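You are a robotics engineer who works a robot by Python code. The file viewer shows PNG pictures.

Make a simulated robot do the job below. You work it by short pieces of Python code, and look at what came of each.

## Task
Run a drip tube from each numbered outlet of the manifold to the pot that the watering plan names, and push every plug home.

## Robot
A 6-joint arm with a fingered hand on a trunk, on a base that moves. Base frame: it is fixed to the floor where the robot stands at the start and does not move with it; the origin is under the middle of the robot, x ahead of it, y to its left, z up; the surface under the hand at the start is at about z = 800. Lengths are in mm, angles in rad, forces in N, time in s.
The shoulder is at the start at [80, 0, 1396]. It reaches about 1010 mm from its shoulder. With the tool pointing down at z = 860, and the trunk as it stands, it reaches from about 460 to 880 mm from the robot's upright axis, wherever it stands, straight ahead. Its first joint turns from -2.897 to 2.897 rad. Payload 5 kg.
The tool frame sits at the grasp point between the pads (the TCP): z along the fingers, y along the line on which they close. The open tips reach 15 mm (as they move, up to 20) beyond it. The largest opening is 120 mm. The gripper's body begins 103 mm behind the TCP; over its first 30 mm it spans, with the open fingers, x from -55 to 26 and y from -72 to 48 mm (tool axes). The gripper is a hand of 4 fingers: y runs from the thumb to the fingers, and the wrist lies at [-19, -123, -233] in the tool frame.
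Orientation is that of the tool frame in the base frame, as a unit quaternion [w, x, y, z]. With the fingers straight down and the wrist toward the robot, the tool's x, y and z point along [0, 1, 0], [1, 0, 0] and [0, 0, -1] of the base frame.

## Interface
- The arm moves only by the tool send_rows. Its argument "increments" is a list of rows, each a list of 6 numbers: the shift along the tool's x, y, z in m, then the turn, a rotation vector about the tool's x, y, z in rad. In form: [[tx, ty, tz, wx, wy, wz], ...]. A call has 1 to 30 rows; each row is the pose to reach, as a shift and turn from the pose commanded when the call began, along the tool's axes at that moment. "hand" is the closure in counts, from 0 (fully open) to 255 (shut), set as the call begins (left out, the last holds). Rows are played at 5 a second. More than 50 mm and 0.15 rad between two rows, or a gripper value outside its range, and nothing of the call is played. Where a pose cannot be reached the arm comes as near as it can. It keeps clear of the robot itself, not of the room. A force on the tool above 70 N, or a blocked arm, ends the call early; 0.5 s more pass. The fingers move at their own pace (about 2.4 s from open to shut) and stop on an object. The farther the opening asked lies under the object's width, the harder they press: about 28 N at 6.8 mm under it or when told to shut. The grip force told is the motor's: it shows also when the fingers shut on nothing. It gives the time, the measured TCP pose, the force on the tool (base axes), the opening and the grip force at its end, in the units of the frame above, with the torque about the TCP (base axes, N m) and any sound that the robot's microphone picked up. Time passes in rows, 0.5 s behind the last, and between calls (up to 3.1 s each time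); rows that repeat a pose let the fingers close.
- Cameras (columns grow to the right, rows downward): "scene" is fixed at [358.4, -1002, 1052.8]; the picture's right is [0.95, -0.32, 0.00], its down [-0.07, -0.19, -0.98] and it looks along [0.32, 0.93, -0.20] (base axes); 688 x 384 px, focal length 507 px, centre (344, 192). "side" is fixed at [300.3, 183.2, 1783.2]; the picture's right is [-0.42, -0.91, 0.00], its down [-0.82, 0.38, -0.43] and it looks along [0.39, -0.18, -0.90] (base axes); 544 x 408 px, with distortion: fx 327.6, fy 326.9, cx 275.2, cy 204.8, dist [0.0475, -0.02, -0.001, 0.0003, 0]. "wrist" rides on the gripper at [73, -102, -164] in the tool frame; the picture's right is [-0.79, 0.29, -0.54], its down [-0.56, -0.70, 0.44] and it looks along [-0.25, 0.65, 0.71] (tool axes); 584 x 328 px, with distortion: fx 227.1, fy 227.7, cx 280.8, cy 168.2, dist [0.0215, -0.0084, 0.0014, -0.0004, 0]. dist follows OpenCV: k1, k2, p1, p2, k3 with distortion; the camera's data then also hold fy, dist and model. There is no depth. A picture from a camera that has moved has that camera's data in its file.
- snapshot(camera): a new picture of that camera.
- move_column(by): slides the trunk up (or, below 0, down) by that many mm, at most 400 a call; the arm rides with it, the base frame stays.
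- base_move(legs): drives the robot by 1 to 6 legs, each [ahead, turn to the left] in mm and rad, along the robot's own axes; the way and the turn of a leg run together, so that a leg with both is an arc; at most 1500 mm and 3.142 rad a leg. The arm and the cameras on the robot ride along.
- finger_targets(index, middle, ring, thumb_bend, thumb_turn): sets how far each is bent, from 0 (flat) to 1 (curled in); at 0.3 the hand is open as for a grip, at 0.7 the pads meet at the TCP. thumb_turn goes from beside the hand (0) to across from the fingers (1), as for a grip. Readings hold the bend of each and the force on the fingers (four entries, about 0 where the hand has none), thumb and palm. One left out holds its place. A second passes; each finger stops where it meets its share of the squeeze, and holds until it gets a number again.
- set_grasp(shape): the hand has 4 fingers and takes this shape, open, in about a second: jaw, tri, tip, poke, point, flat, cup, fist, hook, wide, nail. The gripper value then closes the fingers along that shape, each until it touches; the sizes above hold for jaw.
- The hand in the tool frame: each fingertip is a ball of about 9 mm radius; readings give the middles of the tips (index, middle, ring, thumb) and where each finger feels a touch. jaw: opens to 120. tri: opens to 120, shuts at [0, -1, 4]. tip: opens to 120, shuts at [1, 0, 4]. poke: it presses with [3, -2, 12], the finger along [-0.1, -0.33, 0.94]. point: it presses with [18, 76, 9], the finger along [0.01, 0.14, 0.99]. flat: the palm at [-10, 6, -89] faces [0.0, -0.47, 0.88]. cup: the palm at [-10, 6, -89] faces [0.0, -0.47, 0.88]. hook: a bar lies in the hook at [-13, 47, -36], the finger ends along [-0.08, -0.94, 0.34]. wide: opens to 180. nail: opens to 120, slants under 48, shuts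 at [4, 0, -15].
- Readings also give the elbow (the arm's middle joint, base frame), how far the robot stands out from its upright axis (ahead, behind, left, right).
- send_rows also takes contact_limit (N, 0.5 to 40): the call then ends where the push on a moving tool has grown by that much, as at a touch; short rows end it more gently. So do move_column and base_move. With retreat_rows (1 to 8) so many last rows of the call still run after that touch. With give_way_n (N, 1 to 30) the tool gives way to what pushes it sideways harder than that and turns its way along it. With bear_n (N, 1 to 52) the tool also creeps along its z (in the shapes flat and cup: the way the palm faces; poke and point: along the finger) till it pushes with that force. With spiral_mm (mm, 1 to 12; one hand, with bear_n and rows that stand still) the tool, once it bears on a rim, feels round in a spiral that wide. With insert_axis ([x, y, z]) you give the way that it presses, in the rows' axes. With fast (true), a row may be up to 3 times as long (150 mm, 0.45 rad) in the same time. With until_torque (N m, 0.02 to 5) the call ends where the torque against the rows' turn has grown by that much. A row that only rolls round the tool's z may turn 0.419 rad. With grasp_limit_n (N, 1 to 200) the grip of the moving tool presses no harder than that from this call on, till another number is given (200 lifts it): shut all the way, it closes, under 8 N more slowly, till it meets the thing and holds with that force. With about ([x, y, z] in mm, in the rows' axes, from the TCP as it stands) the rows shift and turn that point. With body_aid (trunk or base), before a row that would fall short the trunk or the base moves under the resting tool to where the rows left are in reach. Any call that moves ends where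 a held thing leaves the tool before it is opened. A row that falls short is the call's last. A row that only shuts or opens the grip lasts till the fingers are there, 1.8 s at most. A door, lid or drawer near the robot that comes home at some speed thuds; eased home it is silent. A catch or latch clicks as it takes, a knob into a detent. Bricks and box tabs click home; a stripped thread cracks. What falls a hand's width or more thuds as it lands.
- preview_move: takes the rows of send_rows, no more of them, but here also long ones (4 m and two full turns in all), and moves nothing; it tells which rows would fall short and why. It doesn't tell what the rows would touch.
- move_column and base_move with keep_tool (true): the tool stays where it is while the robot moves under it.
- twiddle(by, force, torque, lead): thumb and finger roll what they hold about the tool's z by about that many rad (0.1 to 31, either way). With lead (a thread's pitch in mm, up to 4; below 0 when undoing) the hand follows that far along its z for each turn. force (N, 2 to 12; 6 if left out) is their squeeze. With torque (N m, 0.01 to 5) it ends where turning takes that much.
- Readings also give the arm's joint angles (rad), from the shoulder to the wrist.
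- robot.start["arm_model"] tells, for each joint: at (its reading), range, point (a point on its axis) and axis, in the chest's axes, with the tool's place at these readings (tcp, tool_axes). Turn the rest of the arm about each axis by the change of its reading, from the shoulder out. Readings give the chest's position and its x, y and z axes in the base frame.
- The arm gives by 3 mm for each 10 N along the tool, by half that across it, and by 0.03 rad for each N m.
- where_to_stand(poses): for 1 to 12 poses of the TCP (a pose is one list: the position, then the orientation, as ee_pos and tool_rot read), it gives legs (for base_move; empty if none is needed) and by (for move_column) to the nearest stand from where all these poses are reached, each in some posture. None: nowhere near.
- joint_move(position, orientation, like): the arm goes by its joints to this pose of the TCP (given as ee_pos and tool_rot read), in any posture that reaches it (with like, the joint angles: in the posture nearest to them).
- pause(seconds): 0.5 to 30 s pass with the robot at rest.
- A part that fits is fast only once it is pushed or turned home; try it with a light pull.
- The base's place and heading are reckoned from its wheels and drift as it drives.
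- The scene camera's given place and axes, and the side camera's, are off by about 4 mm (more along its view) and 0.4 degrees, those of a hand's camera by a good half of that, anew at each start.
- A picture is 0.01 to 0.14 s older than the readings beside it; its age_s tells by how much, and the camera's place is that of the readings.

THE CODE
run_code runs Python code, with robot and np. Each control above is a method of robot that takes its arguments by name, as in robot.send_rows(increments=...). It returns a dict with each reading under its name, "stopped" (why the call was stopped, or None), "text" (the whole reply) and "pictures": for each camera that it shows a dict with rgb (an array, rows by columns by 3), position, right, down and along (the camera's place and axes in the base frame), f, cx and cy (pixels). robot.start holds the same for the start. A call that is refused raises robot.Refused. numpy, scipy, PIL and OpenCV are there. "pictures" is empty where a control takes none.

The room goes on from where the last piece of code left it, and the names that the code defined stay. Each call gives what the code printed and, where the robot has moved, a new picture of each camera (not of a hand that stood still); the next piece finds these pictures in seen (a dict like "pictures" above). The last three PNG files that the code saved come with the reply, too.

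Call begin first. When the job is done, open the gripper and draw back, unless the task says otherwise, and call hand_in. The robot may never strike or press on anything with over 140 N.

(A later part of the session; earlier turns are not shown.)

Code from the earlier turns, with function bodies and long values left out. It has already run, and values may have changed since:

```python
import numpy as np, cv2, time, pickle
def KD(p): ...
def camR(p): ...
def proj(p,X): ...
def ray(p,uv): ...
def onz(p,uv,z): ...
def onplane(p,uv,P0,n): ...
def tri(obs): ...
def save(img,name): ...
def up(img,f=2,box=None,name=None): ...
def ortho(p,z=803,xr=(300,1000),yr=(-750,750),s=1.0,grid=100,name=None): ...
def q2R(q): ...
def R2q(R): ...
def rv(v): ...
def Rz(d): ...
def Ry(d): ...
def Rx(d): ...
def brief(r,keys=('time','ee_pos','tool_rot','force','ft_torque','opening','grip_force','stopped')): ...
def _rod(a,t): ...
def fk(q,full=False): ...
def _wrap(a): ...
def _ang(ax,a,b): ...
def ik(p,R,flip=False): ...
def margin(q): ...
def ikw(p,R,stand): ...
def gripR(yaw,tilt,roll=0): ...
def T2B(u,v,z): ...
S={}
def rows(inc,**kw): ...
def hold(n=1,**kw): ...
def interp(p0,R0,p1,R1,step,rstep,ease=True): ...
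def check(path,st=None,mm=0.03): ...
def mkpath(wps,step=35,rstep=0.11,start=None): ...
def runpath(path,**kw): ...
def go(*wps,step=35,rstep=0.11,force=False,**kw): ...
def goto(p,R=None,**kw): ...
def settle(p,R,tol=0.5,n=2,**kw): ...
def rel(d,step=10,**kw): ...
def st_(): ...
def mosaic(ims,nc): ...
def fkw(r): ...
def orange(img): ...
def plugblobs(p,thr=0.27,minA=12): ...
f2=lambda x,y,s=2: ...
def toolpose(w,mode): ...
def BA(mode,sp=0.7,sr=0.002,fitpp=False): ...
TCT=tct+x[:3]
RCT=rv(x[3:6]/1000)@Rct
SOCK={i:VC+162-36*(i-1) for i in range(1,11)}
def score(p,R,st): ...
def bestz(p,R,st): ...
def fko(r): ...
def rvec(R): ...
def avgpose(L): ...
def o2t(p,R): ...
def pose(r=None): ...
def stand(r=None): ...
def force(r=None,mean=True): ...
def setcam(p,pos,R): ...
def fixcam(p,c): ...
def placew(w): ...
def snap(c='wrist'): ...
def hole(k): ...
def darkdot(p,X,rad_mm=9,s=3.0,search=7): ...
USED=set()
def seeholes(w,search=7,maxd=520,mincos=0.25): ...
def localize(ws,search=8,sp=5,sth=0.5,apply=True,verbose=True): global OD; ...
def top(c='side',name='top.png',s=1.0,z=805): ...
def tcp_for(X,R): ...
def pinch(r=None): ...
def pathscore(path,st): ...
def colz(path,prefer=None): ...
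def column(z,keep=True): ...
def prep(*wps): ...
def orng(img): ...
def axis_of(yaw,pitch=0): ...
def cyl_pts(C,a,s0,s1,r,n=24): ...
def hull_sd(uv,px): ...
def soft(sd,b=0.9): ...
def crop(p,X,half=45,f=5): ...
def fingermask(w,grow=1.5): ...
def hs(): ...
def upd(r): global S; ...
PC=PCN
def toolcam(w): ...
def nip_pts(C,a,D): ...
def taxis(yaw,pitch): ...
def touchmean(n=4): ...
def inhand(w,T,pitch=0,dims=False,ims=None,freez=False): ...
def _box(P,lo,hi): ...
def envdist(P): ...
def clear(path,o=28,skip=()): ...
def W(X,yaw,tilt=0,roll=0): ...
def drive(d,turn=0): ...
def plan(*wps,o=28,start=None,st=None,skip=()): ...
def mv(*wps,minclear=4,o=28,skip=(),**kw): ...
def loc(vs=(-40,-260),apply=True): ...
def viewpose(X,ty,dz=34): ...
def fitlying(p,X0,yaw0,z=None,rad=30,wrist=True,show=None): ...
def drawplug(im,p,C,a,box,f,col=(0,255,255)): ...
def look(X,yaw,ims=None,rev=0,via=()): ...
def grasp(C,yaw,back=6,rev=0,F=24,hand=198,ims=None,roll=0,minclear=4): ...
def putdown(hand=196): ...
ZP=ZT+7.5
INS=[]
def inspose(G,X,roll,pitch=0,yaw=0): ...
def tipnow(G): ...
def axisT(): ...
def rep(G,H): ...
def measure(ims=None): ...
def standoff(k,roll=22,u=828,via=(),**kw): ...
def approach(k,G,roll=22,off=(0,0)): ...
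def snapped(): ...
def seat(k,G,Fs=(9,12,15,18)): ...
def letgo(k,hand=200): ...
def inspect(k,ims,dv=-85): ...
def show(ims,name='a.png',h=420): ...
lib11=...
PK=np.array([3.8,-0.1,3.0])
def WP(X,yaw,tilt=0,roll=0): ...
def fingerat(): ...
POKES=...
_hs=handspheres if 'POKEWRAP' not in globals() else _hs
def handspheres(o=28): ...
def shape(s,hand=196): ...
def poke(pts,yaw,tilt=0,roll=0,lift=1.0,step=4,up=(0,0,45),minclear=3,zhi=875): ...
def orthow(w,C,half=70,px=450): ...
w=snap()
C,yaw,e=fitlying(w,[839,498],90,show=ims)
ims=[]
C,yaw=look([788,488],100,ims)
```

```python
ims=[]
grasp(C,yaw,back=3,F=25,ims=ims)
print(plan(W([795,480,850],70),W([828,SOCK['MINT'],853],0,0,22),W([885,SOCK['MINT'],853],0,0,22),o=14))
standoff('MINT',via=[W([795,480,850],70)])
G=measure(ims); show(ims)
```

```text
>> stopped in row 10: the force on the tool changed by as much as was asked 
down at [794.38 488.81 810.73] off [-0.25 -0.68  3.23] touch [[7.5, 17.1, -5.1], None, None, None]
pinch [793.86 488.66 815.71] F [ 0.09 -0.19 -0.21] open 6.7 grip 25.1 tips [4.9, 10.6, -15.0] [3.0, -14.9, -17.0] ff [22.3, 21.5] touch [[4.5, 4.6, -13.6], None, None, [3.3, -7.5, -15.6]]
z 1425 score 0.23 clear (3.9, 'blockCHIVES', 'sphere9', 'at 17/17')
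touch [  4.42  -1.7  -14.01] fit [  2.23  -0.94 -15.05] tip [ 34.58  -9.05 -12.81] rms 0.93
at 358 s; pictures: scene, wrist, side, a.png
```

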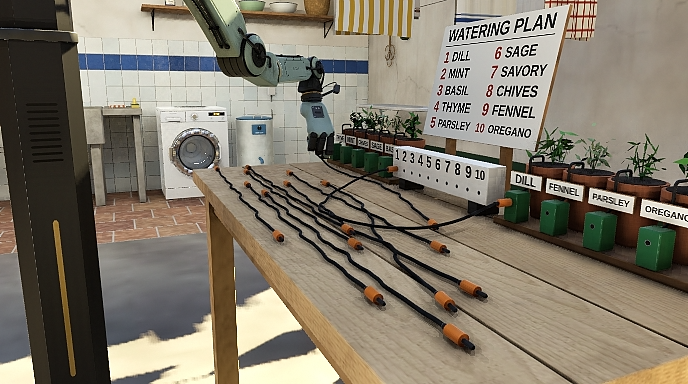

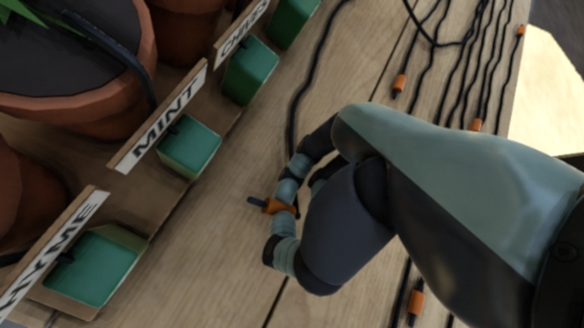

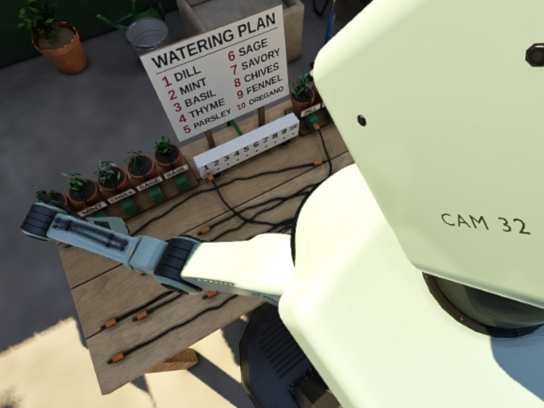

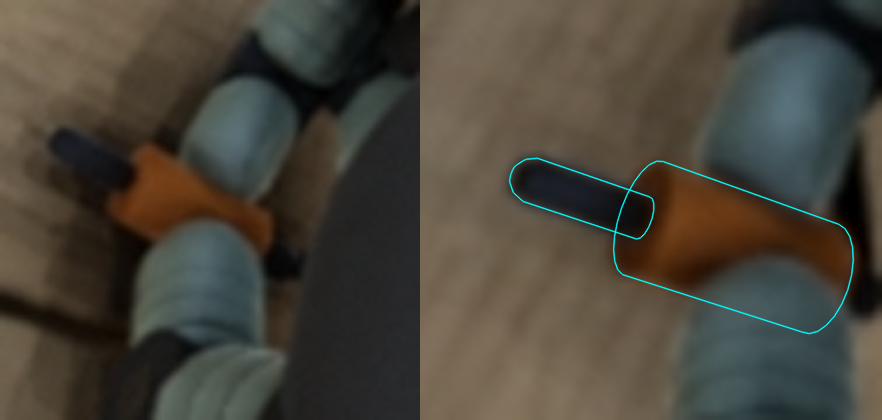

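```python
hs(); ims=[]
G=measure(ims); hs()
mv(W([740,450,870],-5,0,15),step=15,o=14); hold(2); hs(); G=measure(ims)
standoff('MINT'); hs()
G=measure(ims); show(ims)
```

```text
pinch [828.21 427.42 853.58] F [-0.33  0.33 -0.4 ] open 5.1 grip 24.9 tips [8.4, 11.3, -13.5] [1.6, -14.5, -16.4] ff [21.3, 20.2] touch [[6.2, 5.3, -13.2], None, None, [3.2, -8.3, -15.2]]
touch [  4.45  -1.5  -13.75] fit [  2.13  -0.83 -14.98] tip [ 34.52  -8.87 -12.55] rms 0.87
pinch [828.23 427.43 853.59] F [0.41 0.38 0.32] open 5.1 grip 25.3 tips [8.4, 11.3, -13.5] [1.6, -14.5, -16.4] ff [21.3, 20.2] touch [[5.9, 5.1, -11.8], None, None, [2.4, -8.4, -15.0]]
pinch [739.07 449.66 869.83] F [ 0.09 -0.23 -0.19] open 5.0 grip 24.8 tips [8.4, 11.3, -13.5] [1.6, -14.5, -16.4] ff [21.5, 20.3] touch [[5.5, 5.1, -12.6], None, None, [2.7, -7.7, -13.8]]
touch [  4.01  -1.74 -13.57] fit [  2.55  -0.33 -16.54] tip [ 34.26  -9.31 -12.38] rms 0.89
pinch [829.1  427.49 851.37] F [0.32 0.27 0.5 ] open 5.0 grip 25.1 tips [8.4, 11.3, -13.5] [1.6, -14.5, -16.4] ff [21.6, 20.7] touch [[4.3, 5.1, -12.8], None, None, [2.4, -7.9, -14.3]]
touch [  4.14  -1.48 -13.41] fit [  2.28  -0.67 -15.77] tip [ 34.24  -9.17 -12.21] rms 0.77
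at 371 s; pictures: scene, wrist, side, a.png
```

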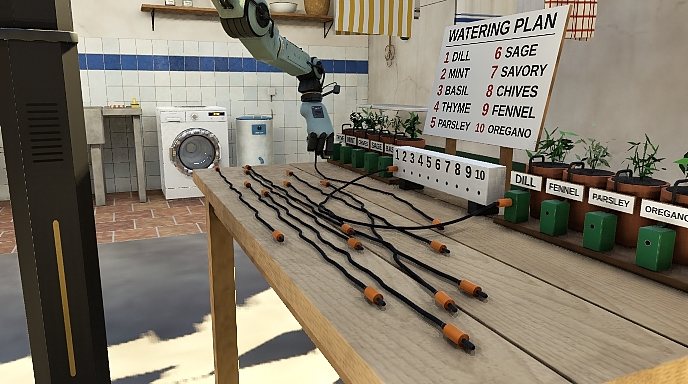

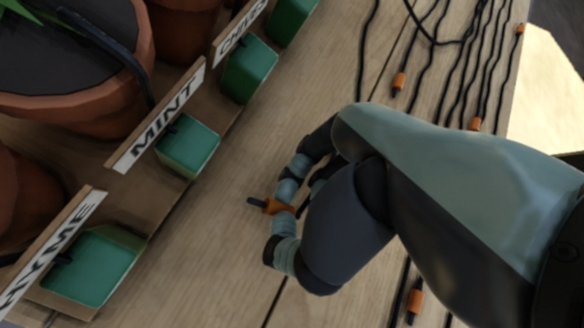

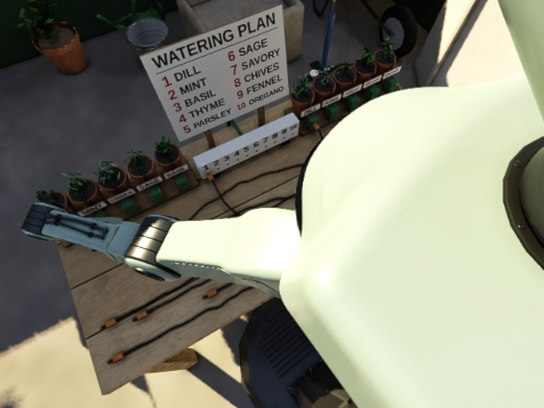

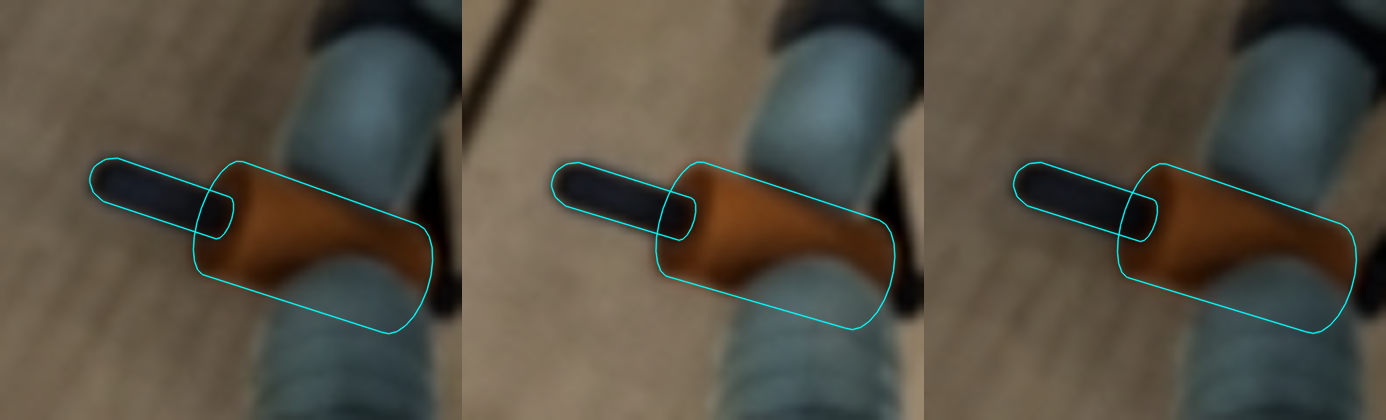

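```python
k='MINT'; ims=[]
print(stand(),plan(inspose(G,hole(k)-[14,0,0],22),inspose(G,hole(k)+[17,0,0],22),o=12))
prep(inspose(G,hole(k)-[14,0,0],22),inspose(G,hole(k)+[17,0,0],22))
e=approach(k,G); ims.append(crop(snap(),tipnow(G),42,5)[0])
ok=seat(k,G); print(ok); ims.append(crop(snap(),tipnow(G),42,5)[0])
if ok:
    letgo(k); inspect(k,ims)
show(ims)
```

```text
(np.float64(265.29274267782284), np.float64(32.93288606141878), 0.11796537994560533, np.float64(1494.5999999999997)) z 1375 score 0.09 clear (-1.2, 'blockMINT', 'sphere1', 'at 5/5')
clear at home (-0.8, 'blockMINT', 'sphere1', 'at 1/1')
   >> stopped in row 9: the force on the tool changed by as much as was asked 
aim [-4.24  0.03 -0.66] contact [ 3.76  0.97 -0.5 ]
   >>  ['the tool went since the first touch: [5.6, -1.1, 0.0]']
t 397.6 tip [13.31 -0.37  1.4 ] F [-5.35 -0.9  -0.7 ] Tq [ 0.03 -0.11 -0.01] touch [[2.9, 4.6, -9.4], None, None, [1.4, -6.6, -12.6]]
t 398.9 tip [13.59  0.23  1.44] F [-7.66 -0.38  1.54] Tq [-0.02 -0.1  -0.05] touch [[3.3, 4.8, -9.3], None, None, [1.0, -7.2, -12.0]]
t 400.1 tip [14.22 -0.22  1.07] F [-10.78  -0.13   1.9 ] Tq [-0.01 -0.15 -0.09] touch [[2.4, 4.7, -10.0], None, None, [1.4, -7.1, -11.4]]
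   >>  ['heard: snap']
t 401.4 tip [18.51 -0.26  1.36] F [-10.54   0.05   1.79] Tq [-0.03 -0.16 -0.11] touch [[2.4, 4.6, -10.7], None, None, [1.1, -6.7, -12.7]]
True
   >>  ['out of reach, approached as far as the arm can: row 4 (row 4: joint 5 at its end (1 is at the shoulder); short by 4.0 mm and 0.0 rad)']
at 412 s; pictures: scene, wrist, side, a.png
```

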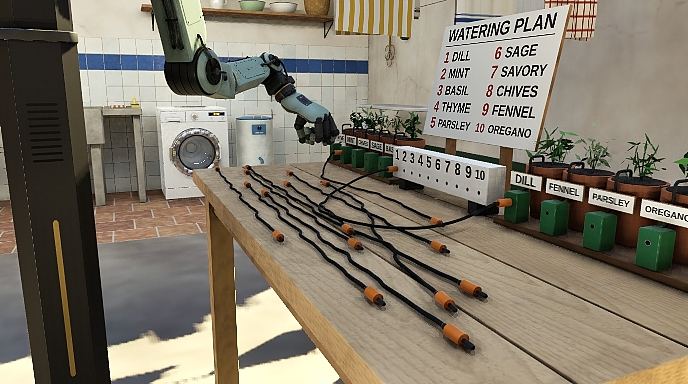

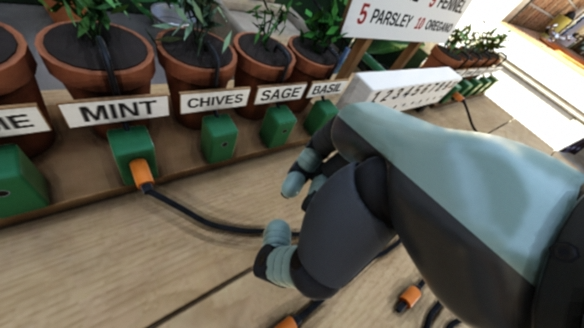

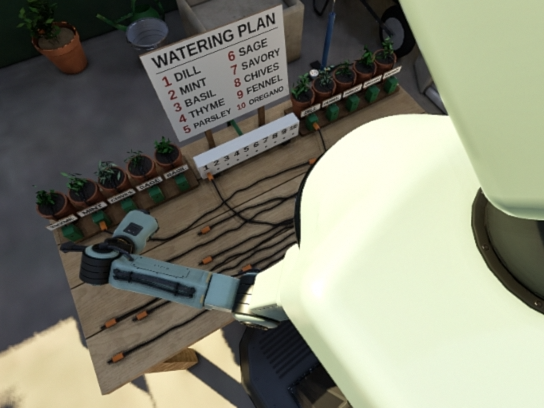

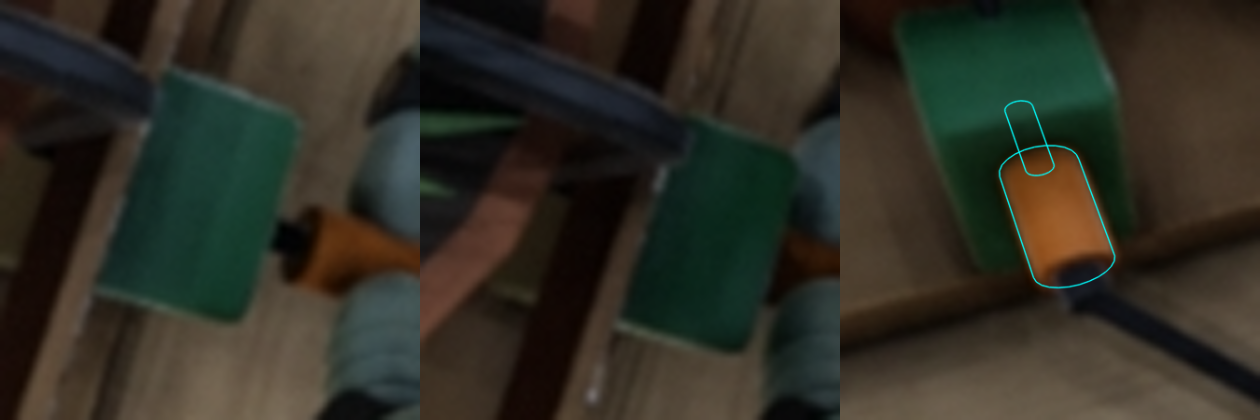

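```python
lib12='''
def seat(k,G,Fs=(10,14,16,19)):
    H=hole(k); e=tipnow(G)-H; got=False
    if e[0]<5:
        hold(4,bear_n=6,insert_axis=axisT()); rep(G,H)
        if (tipnow(G)-H)[0]<5:
            hold(5,bear_n=9,spiral_mm=4,insert_axis=axisT()); rep(G,H); got=snapped()
            if (tipnow(G)-H)[0]<6: return False
    for F in Fs:
        if got: break
        hold(5,bear_n=F,insert_axis=axisT()); rep(G,H); got=snapped()
    INS.append((k,e,tipnow(G)-H,got))
    return got
def letgo(k,hand=200):
    hold(4,bear_n=1.5,insert_axis=axisT())
    hold(4,hand=hand,grasp_limit_n=200); USED.add(k)
    rel([-28,0,0],step=5); p,R=pose(); wp=(p+[-15,0,45],R)
    if pathscore([wp],stand())<0.03:
        try: prep(wp)
        except RuntimeError: wp=(p+[-15,0,40],Rx(-12)@Ry(-8)@R)
    go(wp,step=12,force=True)
def survey(X,yaw=70,tilt=0,z=900,half=130,px=600,via=()):
    "oblique wrist view of the table round X"
    R=gripR(yaw,tilt); d=ray(setcam(snapshot0,TCT,RCT),np.array([170.,175.])); d=R@d
    cam=np.array([X[0],X[1],805.]); h=z+(R@(TCT-PC))[2]; cam=cam+d*((h-805)/d[2])
    mv(*via,(cam-R@TCT,R)); hold(2); w=snap(); return w,orthow(w,X,half,px)
snapshot0=dict(f=227.1,fy=227.7,cx=280.8,cy=168.2,dist=np.array([0.0215,-0.0084,0.0014,-0.0004,0.]))
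'''
open('lib12.py','w').write(lib12); exec(lib12)
ims=[]
w,im=survey([770,-290],yaw=70,via=[W([770,100,930],60)]); ims.append(im)
print(fitlying(w,[780,-290],-90,show=ims,rad=50)); show(ims,h=600)
```

```text
(array([ 795.1 , -267.47,  807.5 ]), np.float64(-100.87165407899893), 0.12238099472416364)
at 420 s; pictures: scene, wrist, side, a.png
```

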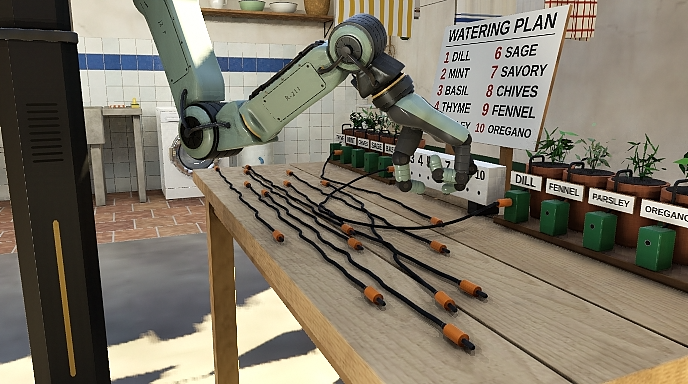

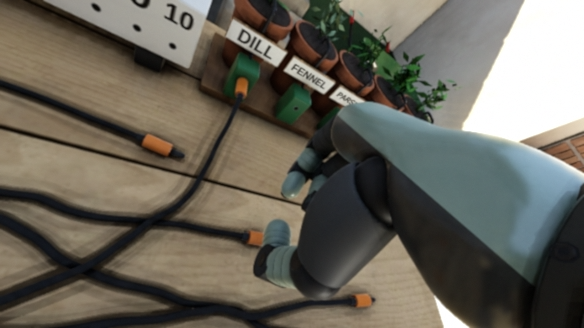

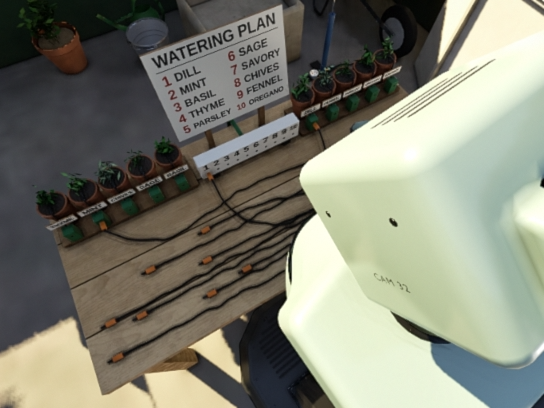

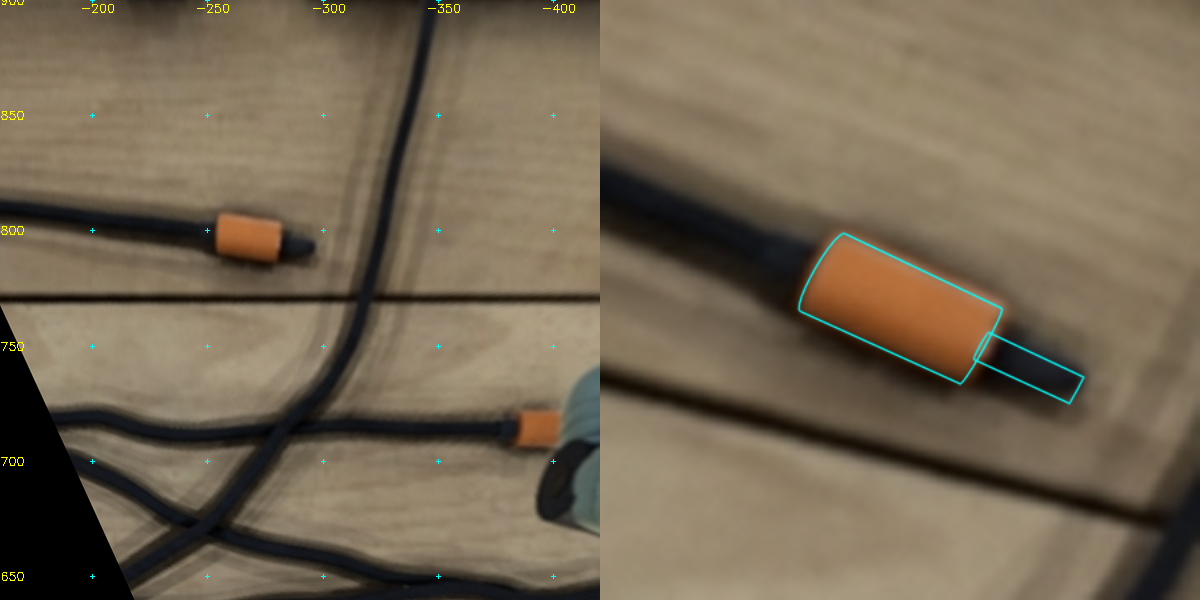

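```python
lib13='''
def swing(C,yaw,to,ty=70,tilt=0,rad=42,lead=21,**kw):
    "turn a lying plug about its hinge from yaw to `to` by pushing its nipple"
    sg=np.sign(to-yaw); hg=np.array(C[:2])-19*axis_of(yaw)[:2]
    a0=yaw-sg*lead; a1=to-sg*14; n=int(abs(a1-a0)/6)+2
    pts=[hg+rad*axis_of(a)[:2] for a in np.linspace(a0,a1,n)]
    t=axis_of(a1-sg*90)*5
    poke(pts,ty,tilt,up=(t[0],t[1],45),**kw); shape('nail')
    return np.r_[hg+19*axis_of(to)[:2],ZP]
'''
open('lib13.py','w').write(lib13); exec(lib13)
C=np.array([795.1,-267.5,ZP])
for y in(-101,-70,-50,-30): print(y,plan(W(C+[0,0,50],y),W(C,y),start=W(C+[0,0,60],y)))
X=swing(C,-101,-35)
ims=[]; C,yaw=look(X,-35,ims); ims.append(orthow(snap(),C)); show(ims)
```

```text
-101 z 1375 score -0.21 clear (-1.9, 'plantDILL', 'sphere20', 'at 4/4')
-70 z 1450 score 0.05 clear (20.4, 'potDILL', 'sphere21', 'at 4/4')
-50 z 1500 score 0.19 clear (32.0, 'manifold', 'sphere21', 'at 4/4')
-30 z 1525 score 0.41 clear (32.0, 'manifold', 'sphere21', 'at 4/4')
   >> stopped in row 8: the force on the tool changed by as much as was asked 
down [ 775.84 -286.17  810.49] None
end [ 825.66 -279.47  812.99] [ 0.17 -0.32 -0.2 ]
plug [ 838.39 -266.4   807.5 ] yaw -80.1 fit 0.11
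at 446 s; pictures: scene, wrist, side, a.png
```

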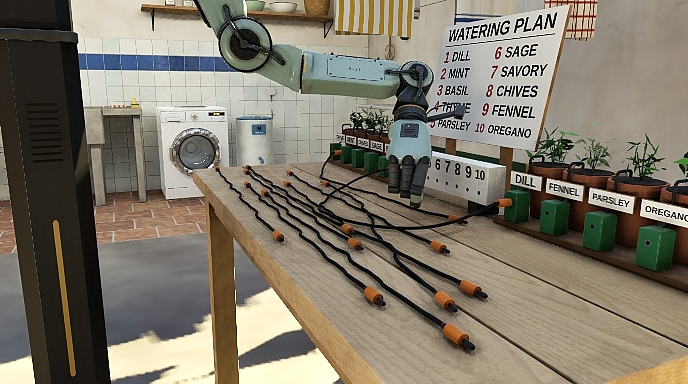

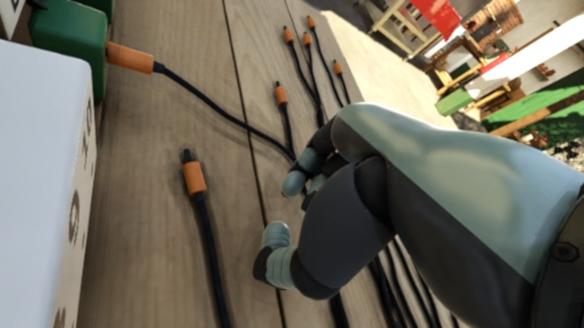

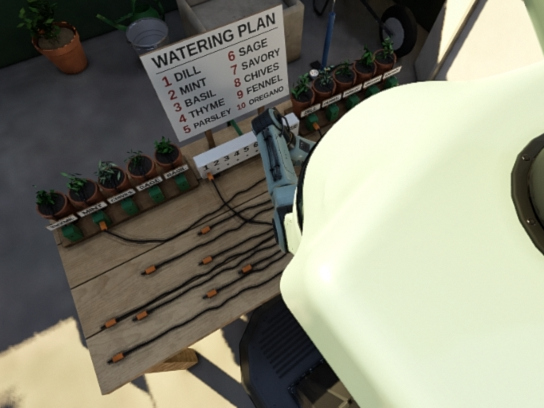

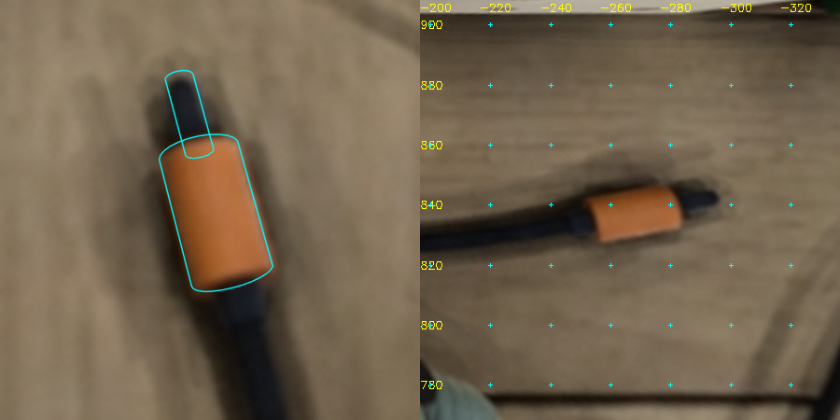

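```python
rel([0,0,30],step=10)
poke([(857,-256),(812,-256)],0,10,up=(6,0,45)); shape('nail')
ims=[]; C,yaw=look([800,-266],-95,ims,rev=180); ims.append(orthow(snap(),C)); show(ims)
```

```text
>> stopped in row 6: the force on the tool changed by as much as was asked 
down [ 857.81 -257.51  811.  ] [[-3.1, 3.5, 13.4], None, None, None]
end [ 813.38 -256.03  813.53] [0.51 0.06 0.  ]
plug [ 797.32 -266.61  807.5 ] yaw -98.1 fit 0.15
at 467 s; pictures: scene, wrist, side, a.png
```

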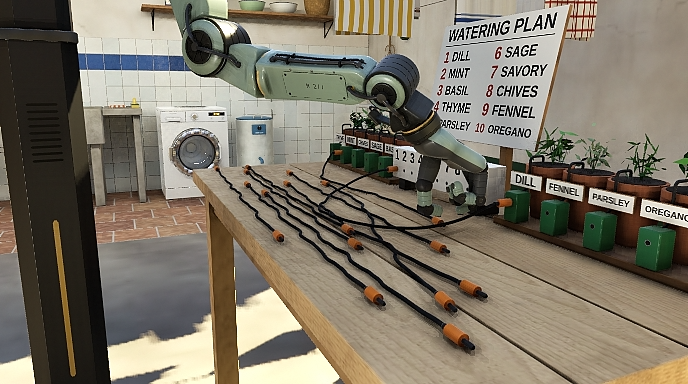

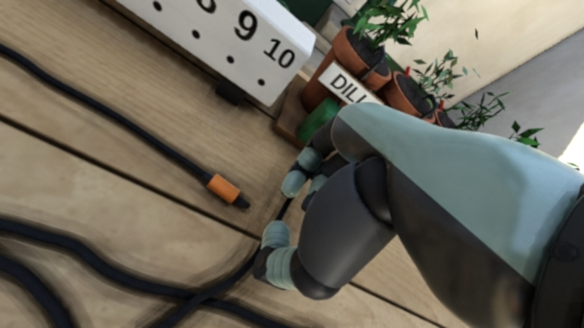

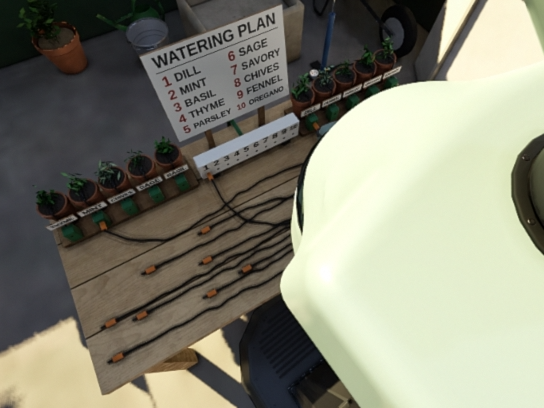

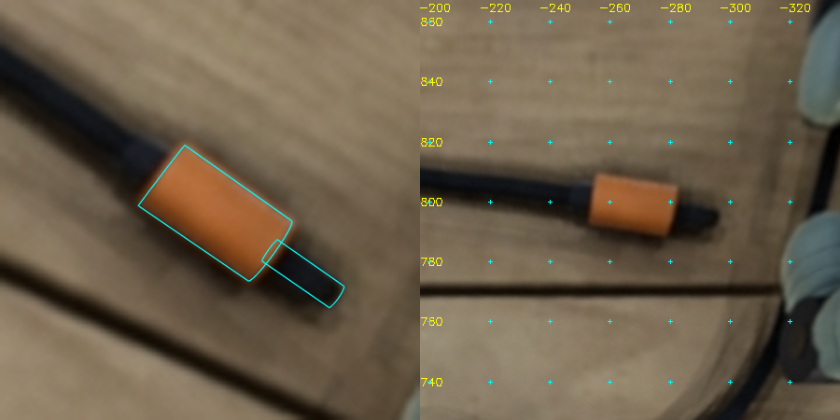

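```python
lib14='''
def turn_in_place(C,yaw,to,rev=180,shift=(0,0),ims=None):
    hg=np.array([C[0],C[1],0])-19*axis_of(yaw); n=int(abs(to-yaw)/15)+2
    wps=[W(hg+np.r_[shift,0]*t+19*axis_of(yaw+(to-yaw)*t)+[0,0,820],yaw+(to-yaw)*t+rev) for t in np.linspace(0,1,n)]
    c=clear(wps,o=14)
    if c[0]<4: raise RuntimeError('clearance %s'%(c,))
    al=[W([C[0],C[1],840],yaw+rev),W([C[0],C[1],808],yaw+rev)]+wps
    if pathscore(mkpath(al),stand())<0.1: prep(*al)
    grasp(C,yaw,back=0,rev=rev,F=14,ims=ims)
    go(*wps,step=10,rstep=0.07)
    if S['stopped']: raise RuntimeError('lost')
    putdown(); return np.r_[(hg+19*axis_of(to))[:2]+shift,ZP]
'''
open('lib14.py','w').write(lib14); exec(lib14)
ims=[]; X=turn_in_place(C,yaw,-15,ims=ims)
C,yaw=look(X,-15,ims,via=[W(X+[-20,0,90],110),W(X+[-40,0,90],40)]); ims.append(orthow(snap(),C)); show(ims)
```

```text
>> stopped in row 9: the force on the tool changed by as much as was asked 
down at [ 797.94 -264.9   810.71] off [0.62 1.71 3.21] touch [[7.5, 17.7, -5.0], None, None, None]
pinch [ 797.71 -264.71  816.16] F [ 0.12 -0.07  0.16] open 6.7 grip 14.4 tips [6.3, 11.2, -14.7] [2.7, -14.5, -16.9] ff [11.1, 11.0] touch [[4.8, 4.4, -13.7], None, None, [3.8, -8.3, -14.7]]
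   >> stopped in row 6: the force on the tool changed by as much as was asked 
put down at [ 819.61 -252.95  811.57]
plug [ 820.16 -266.72  807.5 ] yaw -57.5 fit 0.10
at 497 s; pictures: scene, wrist, side, a.png
```

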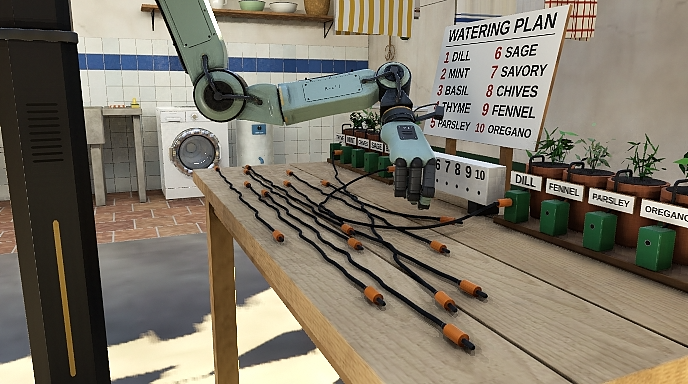

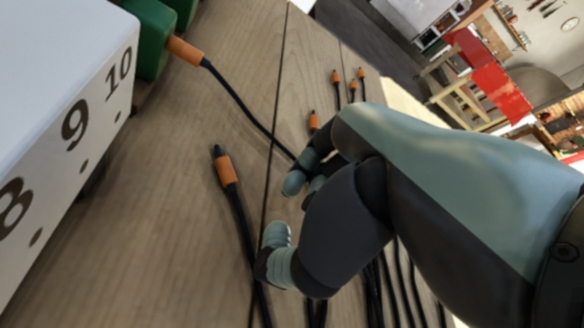

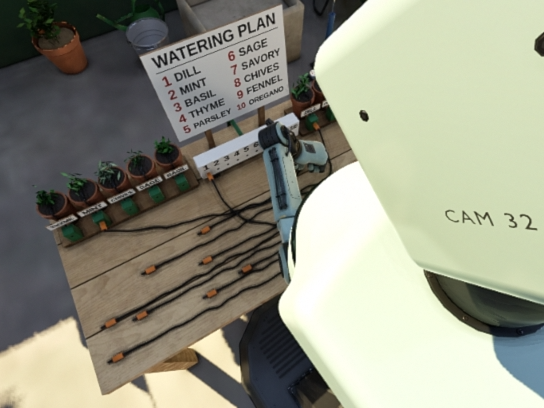

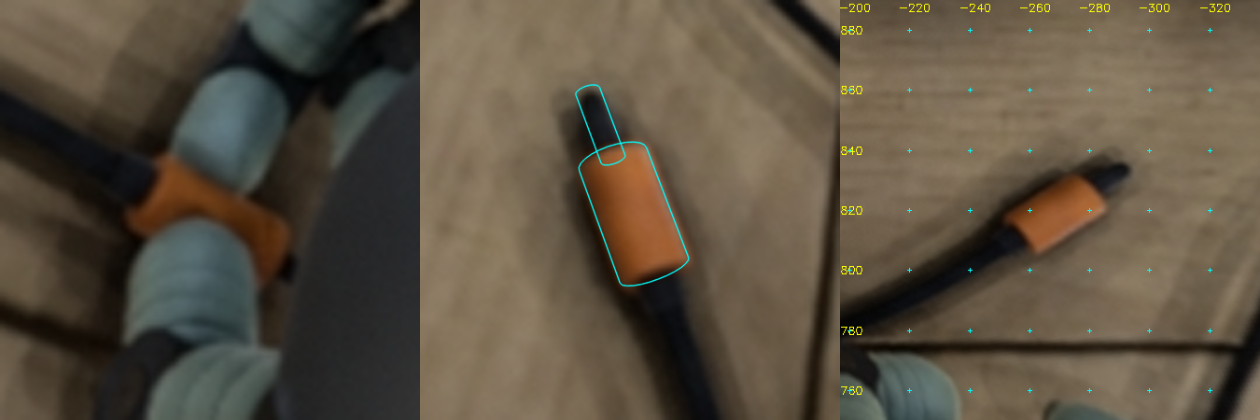

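```python
print(plan(W(C+[0,0,30],yaw),W(C,yaw)))
ims=[]; grasp(C,yaw,back=6,F=25,ims=ims)
via=[W([810,-250,870],-45),W([790,-120,900],-15,0,10),W([790,10,890],0,0,20)]
print(plan(*via,W([828,SOCK[2],853],0,0,25),o=14))
standoff(2,roll=25,via=via); hs()
G=measure(ims); show(ims)
```

```text
z 1450 score 0.20 clear (17.3, 'potDILL', 'sphere21', 'at 9/9')
   >> stopped in row 10: the force on the tool changed by as much as was asked 
down at [ 818.98 -261.14  809.68] off [2.03 0.52 2.18] touch [[9.5, 17.5, -5.5], None, None, None]
pinch [ 818.76 -261.26  815.79] F [ 0.23  0.18 -0.03] open 6.1 grip 24.6 tips [4.5, 10.9, -15.3] [1.4, -14.0, -17.5] ff [22.5, 21.8] touch [[3.9, 5.3, -13.3], None, None, [3.5, -8.8, -15.1]]
z 1450 score 0.08 clear (23.2, 'plantDILL', 'sphere21', 'at 1/15')
pinch [827.08  39.56 853.19] F [-0.17  0.32  0.7 ] open 6.0 grip 25.1 tips [5.2, 11.9, -15.4] [4.1, -13.8, -17.9] ff [23.0, 21.6] touch [[4.8, 4.9, -13.3], None, None, [5.7, -7.7, -13.5]]
touch [  5.01  -1.3  -13.69] fit [ 4.35 -0.15 -4.18] tip [ 38.27  -2.58 -12.49] rms 0.80
at 517 s; pictures: scene, wrist, side, a.png
```

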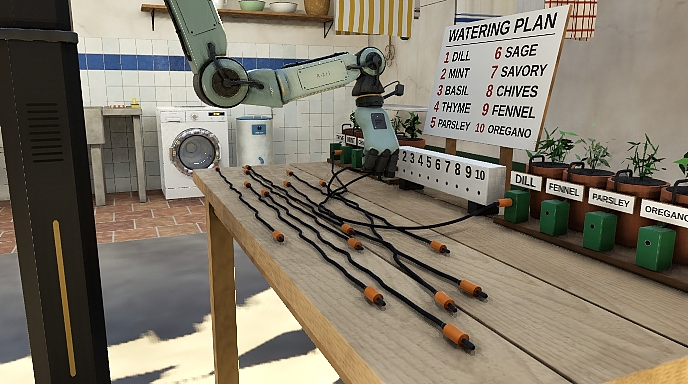

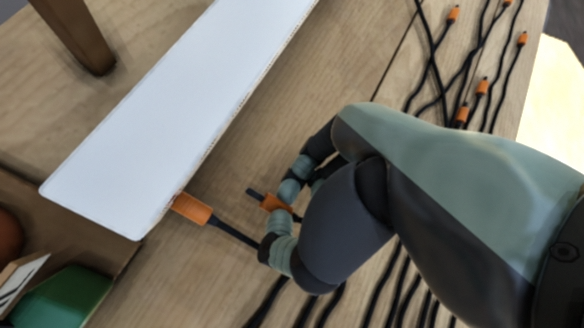

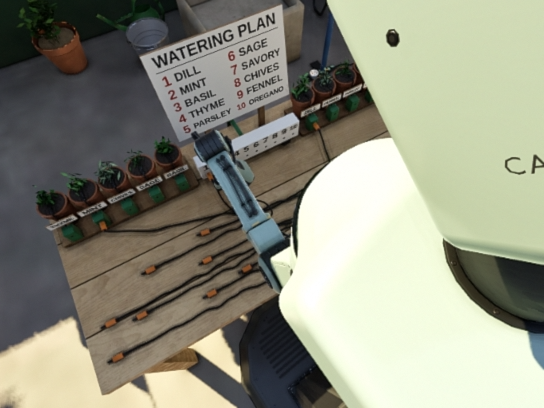

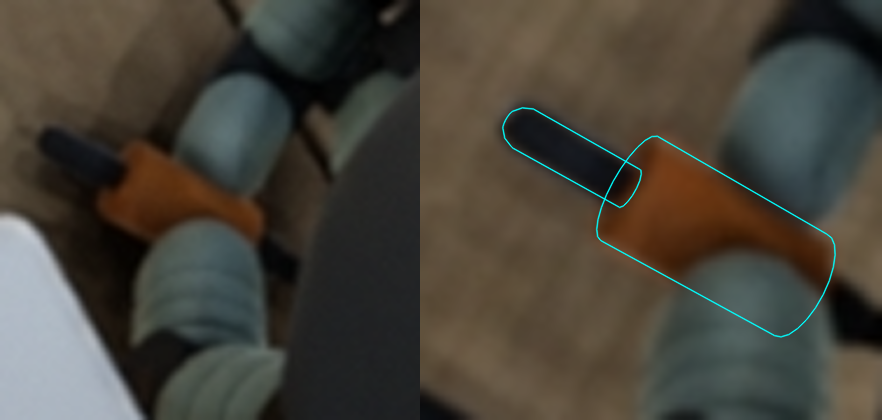

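```python
k=2; ims=[]; roll=27
print(clear([inspose(G,hole(k)+[16.5,0,0],roll)],o=10,skip=('manifold',)))
e=approach(k,G,roll)
ok=seat(k,G); print(ok); ims.append(crop(snap(),tipnow(G),42,5)[0])
if ok:
    letgo(k,hand=205); inspect(k,ims)
show(ims)
```

```text
(7.4, 'plug1', 'sphere1', 'at 1/1')
clear at home (3.4, 'manifold', 'sphere10', 'at 1/1')
   >> stopped in row 12: the force on the tool changed by as much as was asked 
aim [-4.58 -0.24  0.61] contact [ 5.89  0.02 -0.15]
t 526.5 tip [10.82  1.05 -1.65] F [-3.18 -1.49  0.55] Tq [ 0.   -0.07 -0.06] touch [[3.9, 5.0, -12.0], None, None, [3.4, -7.7, -13.5]]
t 527.8 tip [13.42 -0.65 -1.47] F [-9.65 -2.61  1.01] Tq [ 0.02 -0.15 -0.13] touch [[3.7, 3.7, -11.9], None, None, [2.7, -7.9, -13.6]]
   >>  ['heard: snap']
t 529.0 tip [17.47 -0.71 -0.84] F [-10.97  -2.31   1.27] Tq [ 0.   -0.22 -0.18] touch [[4.3, 5.2, -11.6], None, None, [2.9, -8.2, -13.9]]
True
Traceback (most recent call last):
  File "code57", line 7, in <module>
    letgo(k,hand=205); inspect(k,ims)
                       ~~~~~~~^^^^^^^
RuntimeError: no trunk height: z 1425 score -0.05
at 535 s; pictures: scene, wrist, side
```

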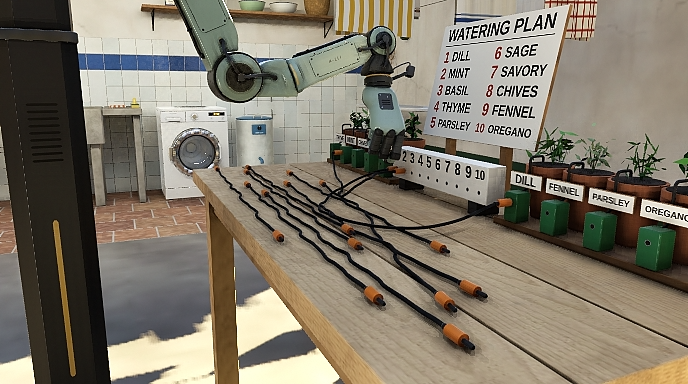

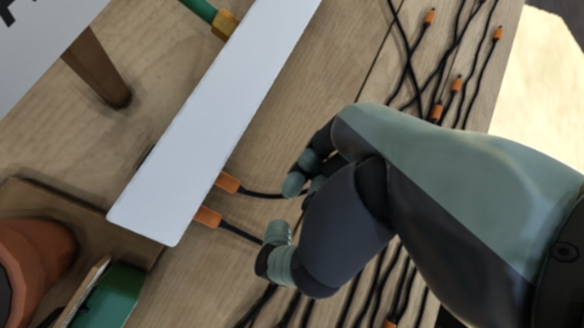

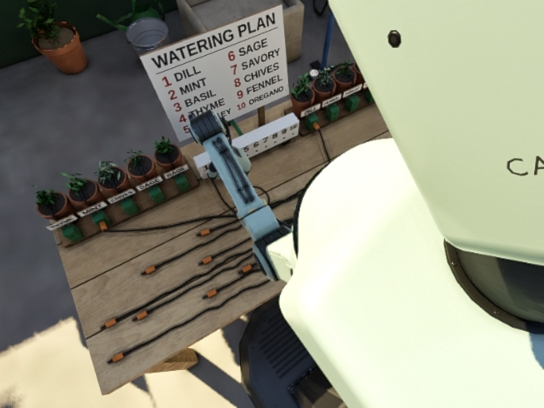

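```python
drive(-130)
ims=[]; w1=inspect(2,ims)
mv(W([785,-230,890],55,15,0)); hold(2); w2=snap()
mv(W([785,200,900],70,15,0)); hold(2); w3=snap()
localize([w1,w2,w3]); show(ims)
def park():
    mv(W([620,-560,1000],60,0,0)); hold(1)
mv(W([700,0,1000],60)); park(); _=top()
```

```text
stand [ 140.14   16.09    0.12 1449.4 ] pinch [845.82  38.54 898.16]
localize [[3, 4, 5, 6, 7, 8], [4, 5, 6, 7, 8, 9, 10], ['SAGE', 'CHIVES']] d [-0.61  0.01 -0.13] sd [0.36 1.06 0.08] cost 3.2
at 553 s; pictures: scene, wrist, side, a.png, top.png
```

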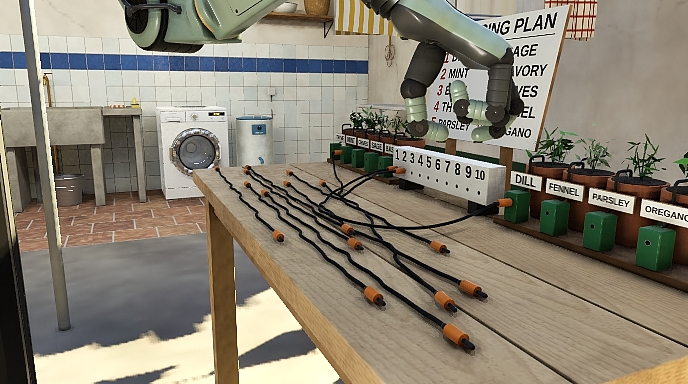

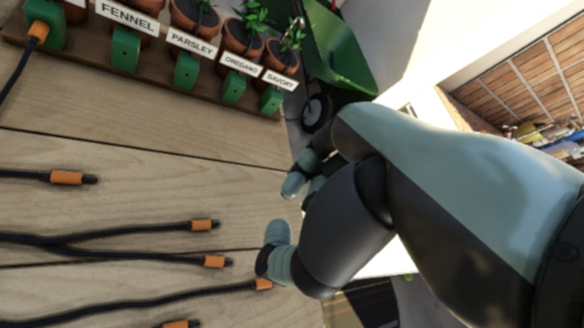

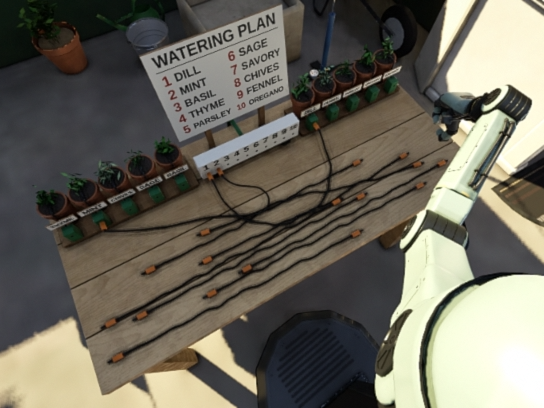

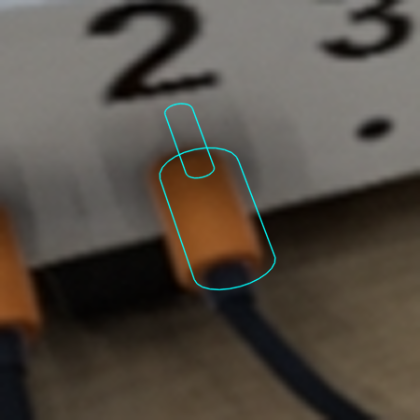

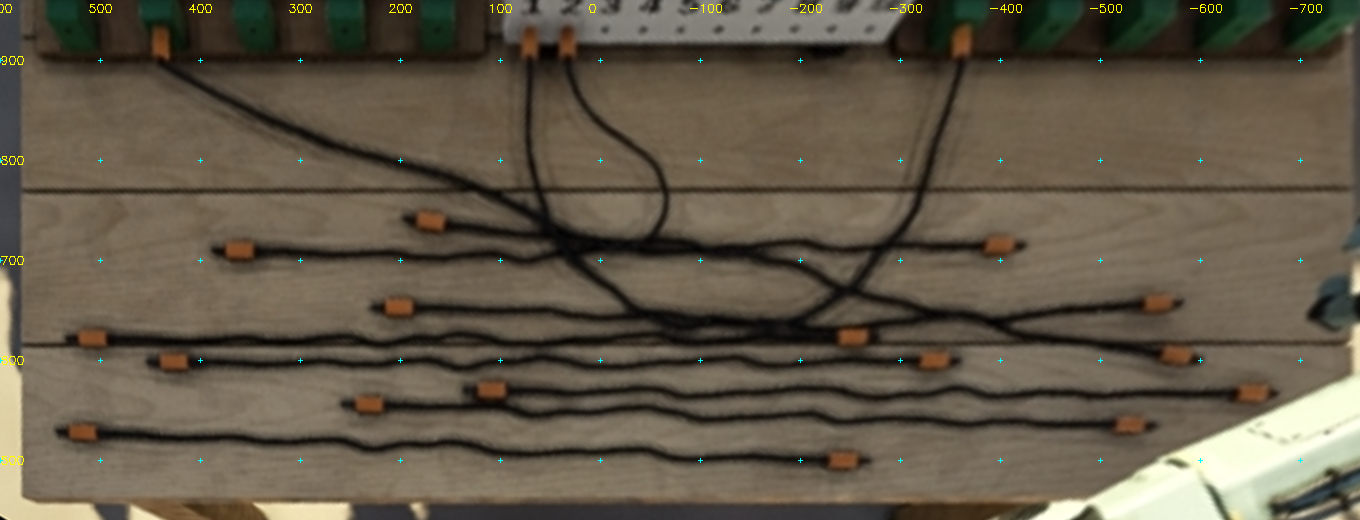

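```python
def best(wps,st):
    zs=np.arange(1150,1551,25.); s=np.array([pathscore(wps,tuple(st[:3])+(z,)) for z in zs]); i=int(np.argmax(s)); return '%d/%.2f'%(zs[i],s[i])
def stn(u): return (u,16+(u-140)*0.118,0.118)
RP=dict(C=(604,-574,-95),D=(715,-400,-90),E=(657,-558,-87),F=(622,-252,-90),G=(599,-333,-90),H=(566,-652,-90),I=(535,-530,-90),J=(500,-243,-90),x=(780,-550,-60),y=(700,-650,-80))
LP=dict(C=(738,169,85),D=(709,360,90),E=(655,200,90),F=(622,508,90),G=(597,425,90),H=(570,108,90),I=(557,232,90),J=(528,517,90),x=(760,500,90))
for u in (20,80,140,200,266):
    print(u,'R',' '.join(k+':'+best([W([a,b,808],y),W([a,b,860],y)],stn(u)) for k,(a,b,y) in RP.items()))
    print(u,'L',' '.join(k+':'+best([W([a,b,808],y),W([a,b,860],y)],stn(u)) for k,(a,b,y) in LP.items()))
for X,y,t in [((700,300,1000),85,30),((680,400,1200),70,55),((680,450,1400),50,70),((720,480,1590),30,80),((760,500,1590),30,80),((760,500,1590),60,80),((760,500,1590),90,80)]:
    print(X,y,t,best([W(X,y,t)],stn(140)),ikw(*W(X,y,t),stn(140)+(1500,)))
```

```text
20 R C:1150/-1.00 D:1150/-1.00 E:1150/-1.00 F:1300/-0.26 G:1275/-0.23 H:1150/-1.00 I:1150/-1.00 J:1500/0.01 x:1150/-1.00 y:1150/-1.00
20 L C:1500/0.51 D:1375/0.65 E:1550/0.34 F:1350/0.65 G:1475/0.52 H:1350/0.06 I:1350/0.15 J:1400/0.60 x:1150/0.45
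80 R C:1150/-1.00 D:1150/-1.00 E:1150/-1.00 F:1400/-0.15 G:1375/-0.13 H:1150/-1.00 I:1200/-0.14 J:1550/0.09 x:1150/-1.00 y:1150/-1.00
80 L C:1550/0.37 D:1500/0.51 E:1350/0.18 F:1425/0.62 G:1550/0.43 H:1325/-0.06 I:1350/0.01 J:1500/0.52 x:1275/0.59
140 R C:1150/-1.00 D:1150/-0.27 E:1150/-1.00 F:1475/-0.04 G:1450/-0.02 H:1150/-1.00 I:1300/-0.03 J:1550/0.04 x:1150/-1.00 y:1150/-1.00
140 L C:1350/0.21 D:1550/0.39 E:1350/0.05 F:1475/0.51 G:1550/0.31 H:1300/-0.20 I:1325/-0.10 J:1525/0.44 x:1350/0.68
200 R C:1150/-1.00 D:1300/-0.14 E:1150/-1.00 F:1550/0.07 G:1500/0.06 H:1150/-1.00 I:1375/0.09 J:1550/0.03 x:1150/-1.00 y:1150/-1.00
200 L C:1350/0.07 D:1550/0.25 E:1325/-0.07 F:1525/0.43 G:1350/0.21 H:1275/-0.34 I:1300/-0.20 J:1550/0.38 x:1400/0.60
266 R C:1250/-0.03 D:1400/-0.00 E:1250/0.01 F:1550/0.06 G:1550/0.18 H:1150/-1.00 I:1425/0.13 J:1550/0.05 x:1150/0.10 y:1150/-1.00
266 L C:1325/-0.07 D:1350/0.13 E:1300/-0.21 F:1550/0.36 G:1350/0.13 H:1225/-0.51 I:1275/-0.29 J:1550/0.32 x:1500/0.49
(700, 300, 1000) 85 30 1350/0.29 (array([-0.31,  0.03,  1.9 ,  0.06, -1.12,  0.69]), np.float64(499.9245525401803))
(680, 400, 1200) 70 55 1450/0.31 (array([-0.58,  0.13,  2.19, -0.21, -1.25,  1.34]), np.float64(415.02069569375544))
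(680, 450, 1400) 50 70 1550/0.40 (array([-0.86,  0.51,  2.19, -0.74, -1.52,  1.66]), np.float64(414.1493697736182))
(720, 480, 1590) 30 80 1550/0.47 (array([-0.95,  0.97,  1.8 , -1.17, -1.57,  1.81]), np.float64(527.0940769082914))
(760, 500, 1590) 30 80 1550/0.52 (array([-0.9 ,  1.02,  1.66, -1.13, -1.51,  1.89]), np.float64(563.8588061058947))
(760, 500, 1590) 60 80 1550/0.59 (array([-0.7 ,  0.93,  1.95, -0.42, -1.47,  1.57]), np.float64(487.3559996949012))
(760, 500, 1590) 90 80 1550/0.64 (array([-0.43,  0.94,  1.9 ,  0.37, -1.43,  1.36]), np.float64(501.8699221609174))
at 553 s; pictures: none, as the robot has not moved
```

```python
ims=[]
mv(W([700,-100,980],70))
prep(W([730,120,900],85),W([738,169,808],85))
C,yaw=look([738,169],85,ims); ims.append(orthow(snap(),C+[0,20,0],90)); show(ims)
```

```text
plug [737.88 169.77 807.5 ] yaw 83.8 fit 0.14
at 561 s; pictures: scene, wrist, side, a.png
```

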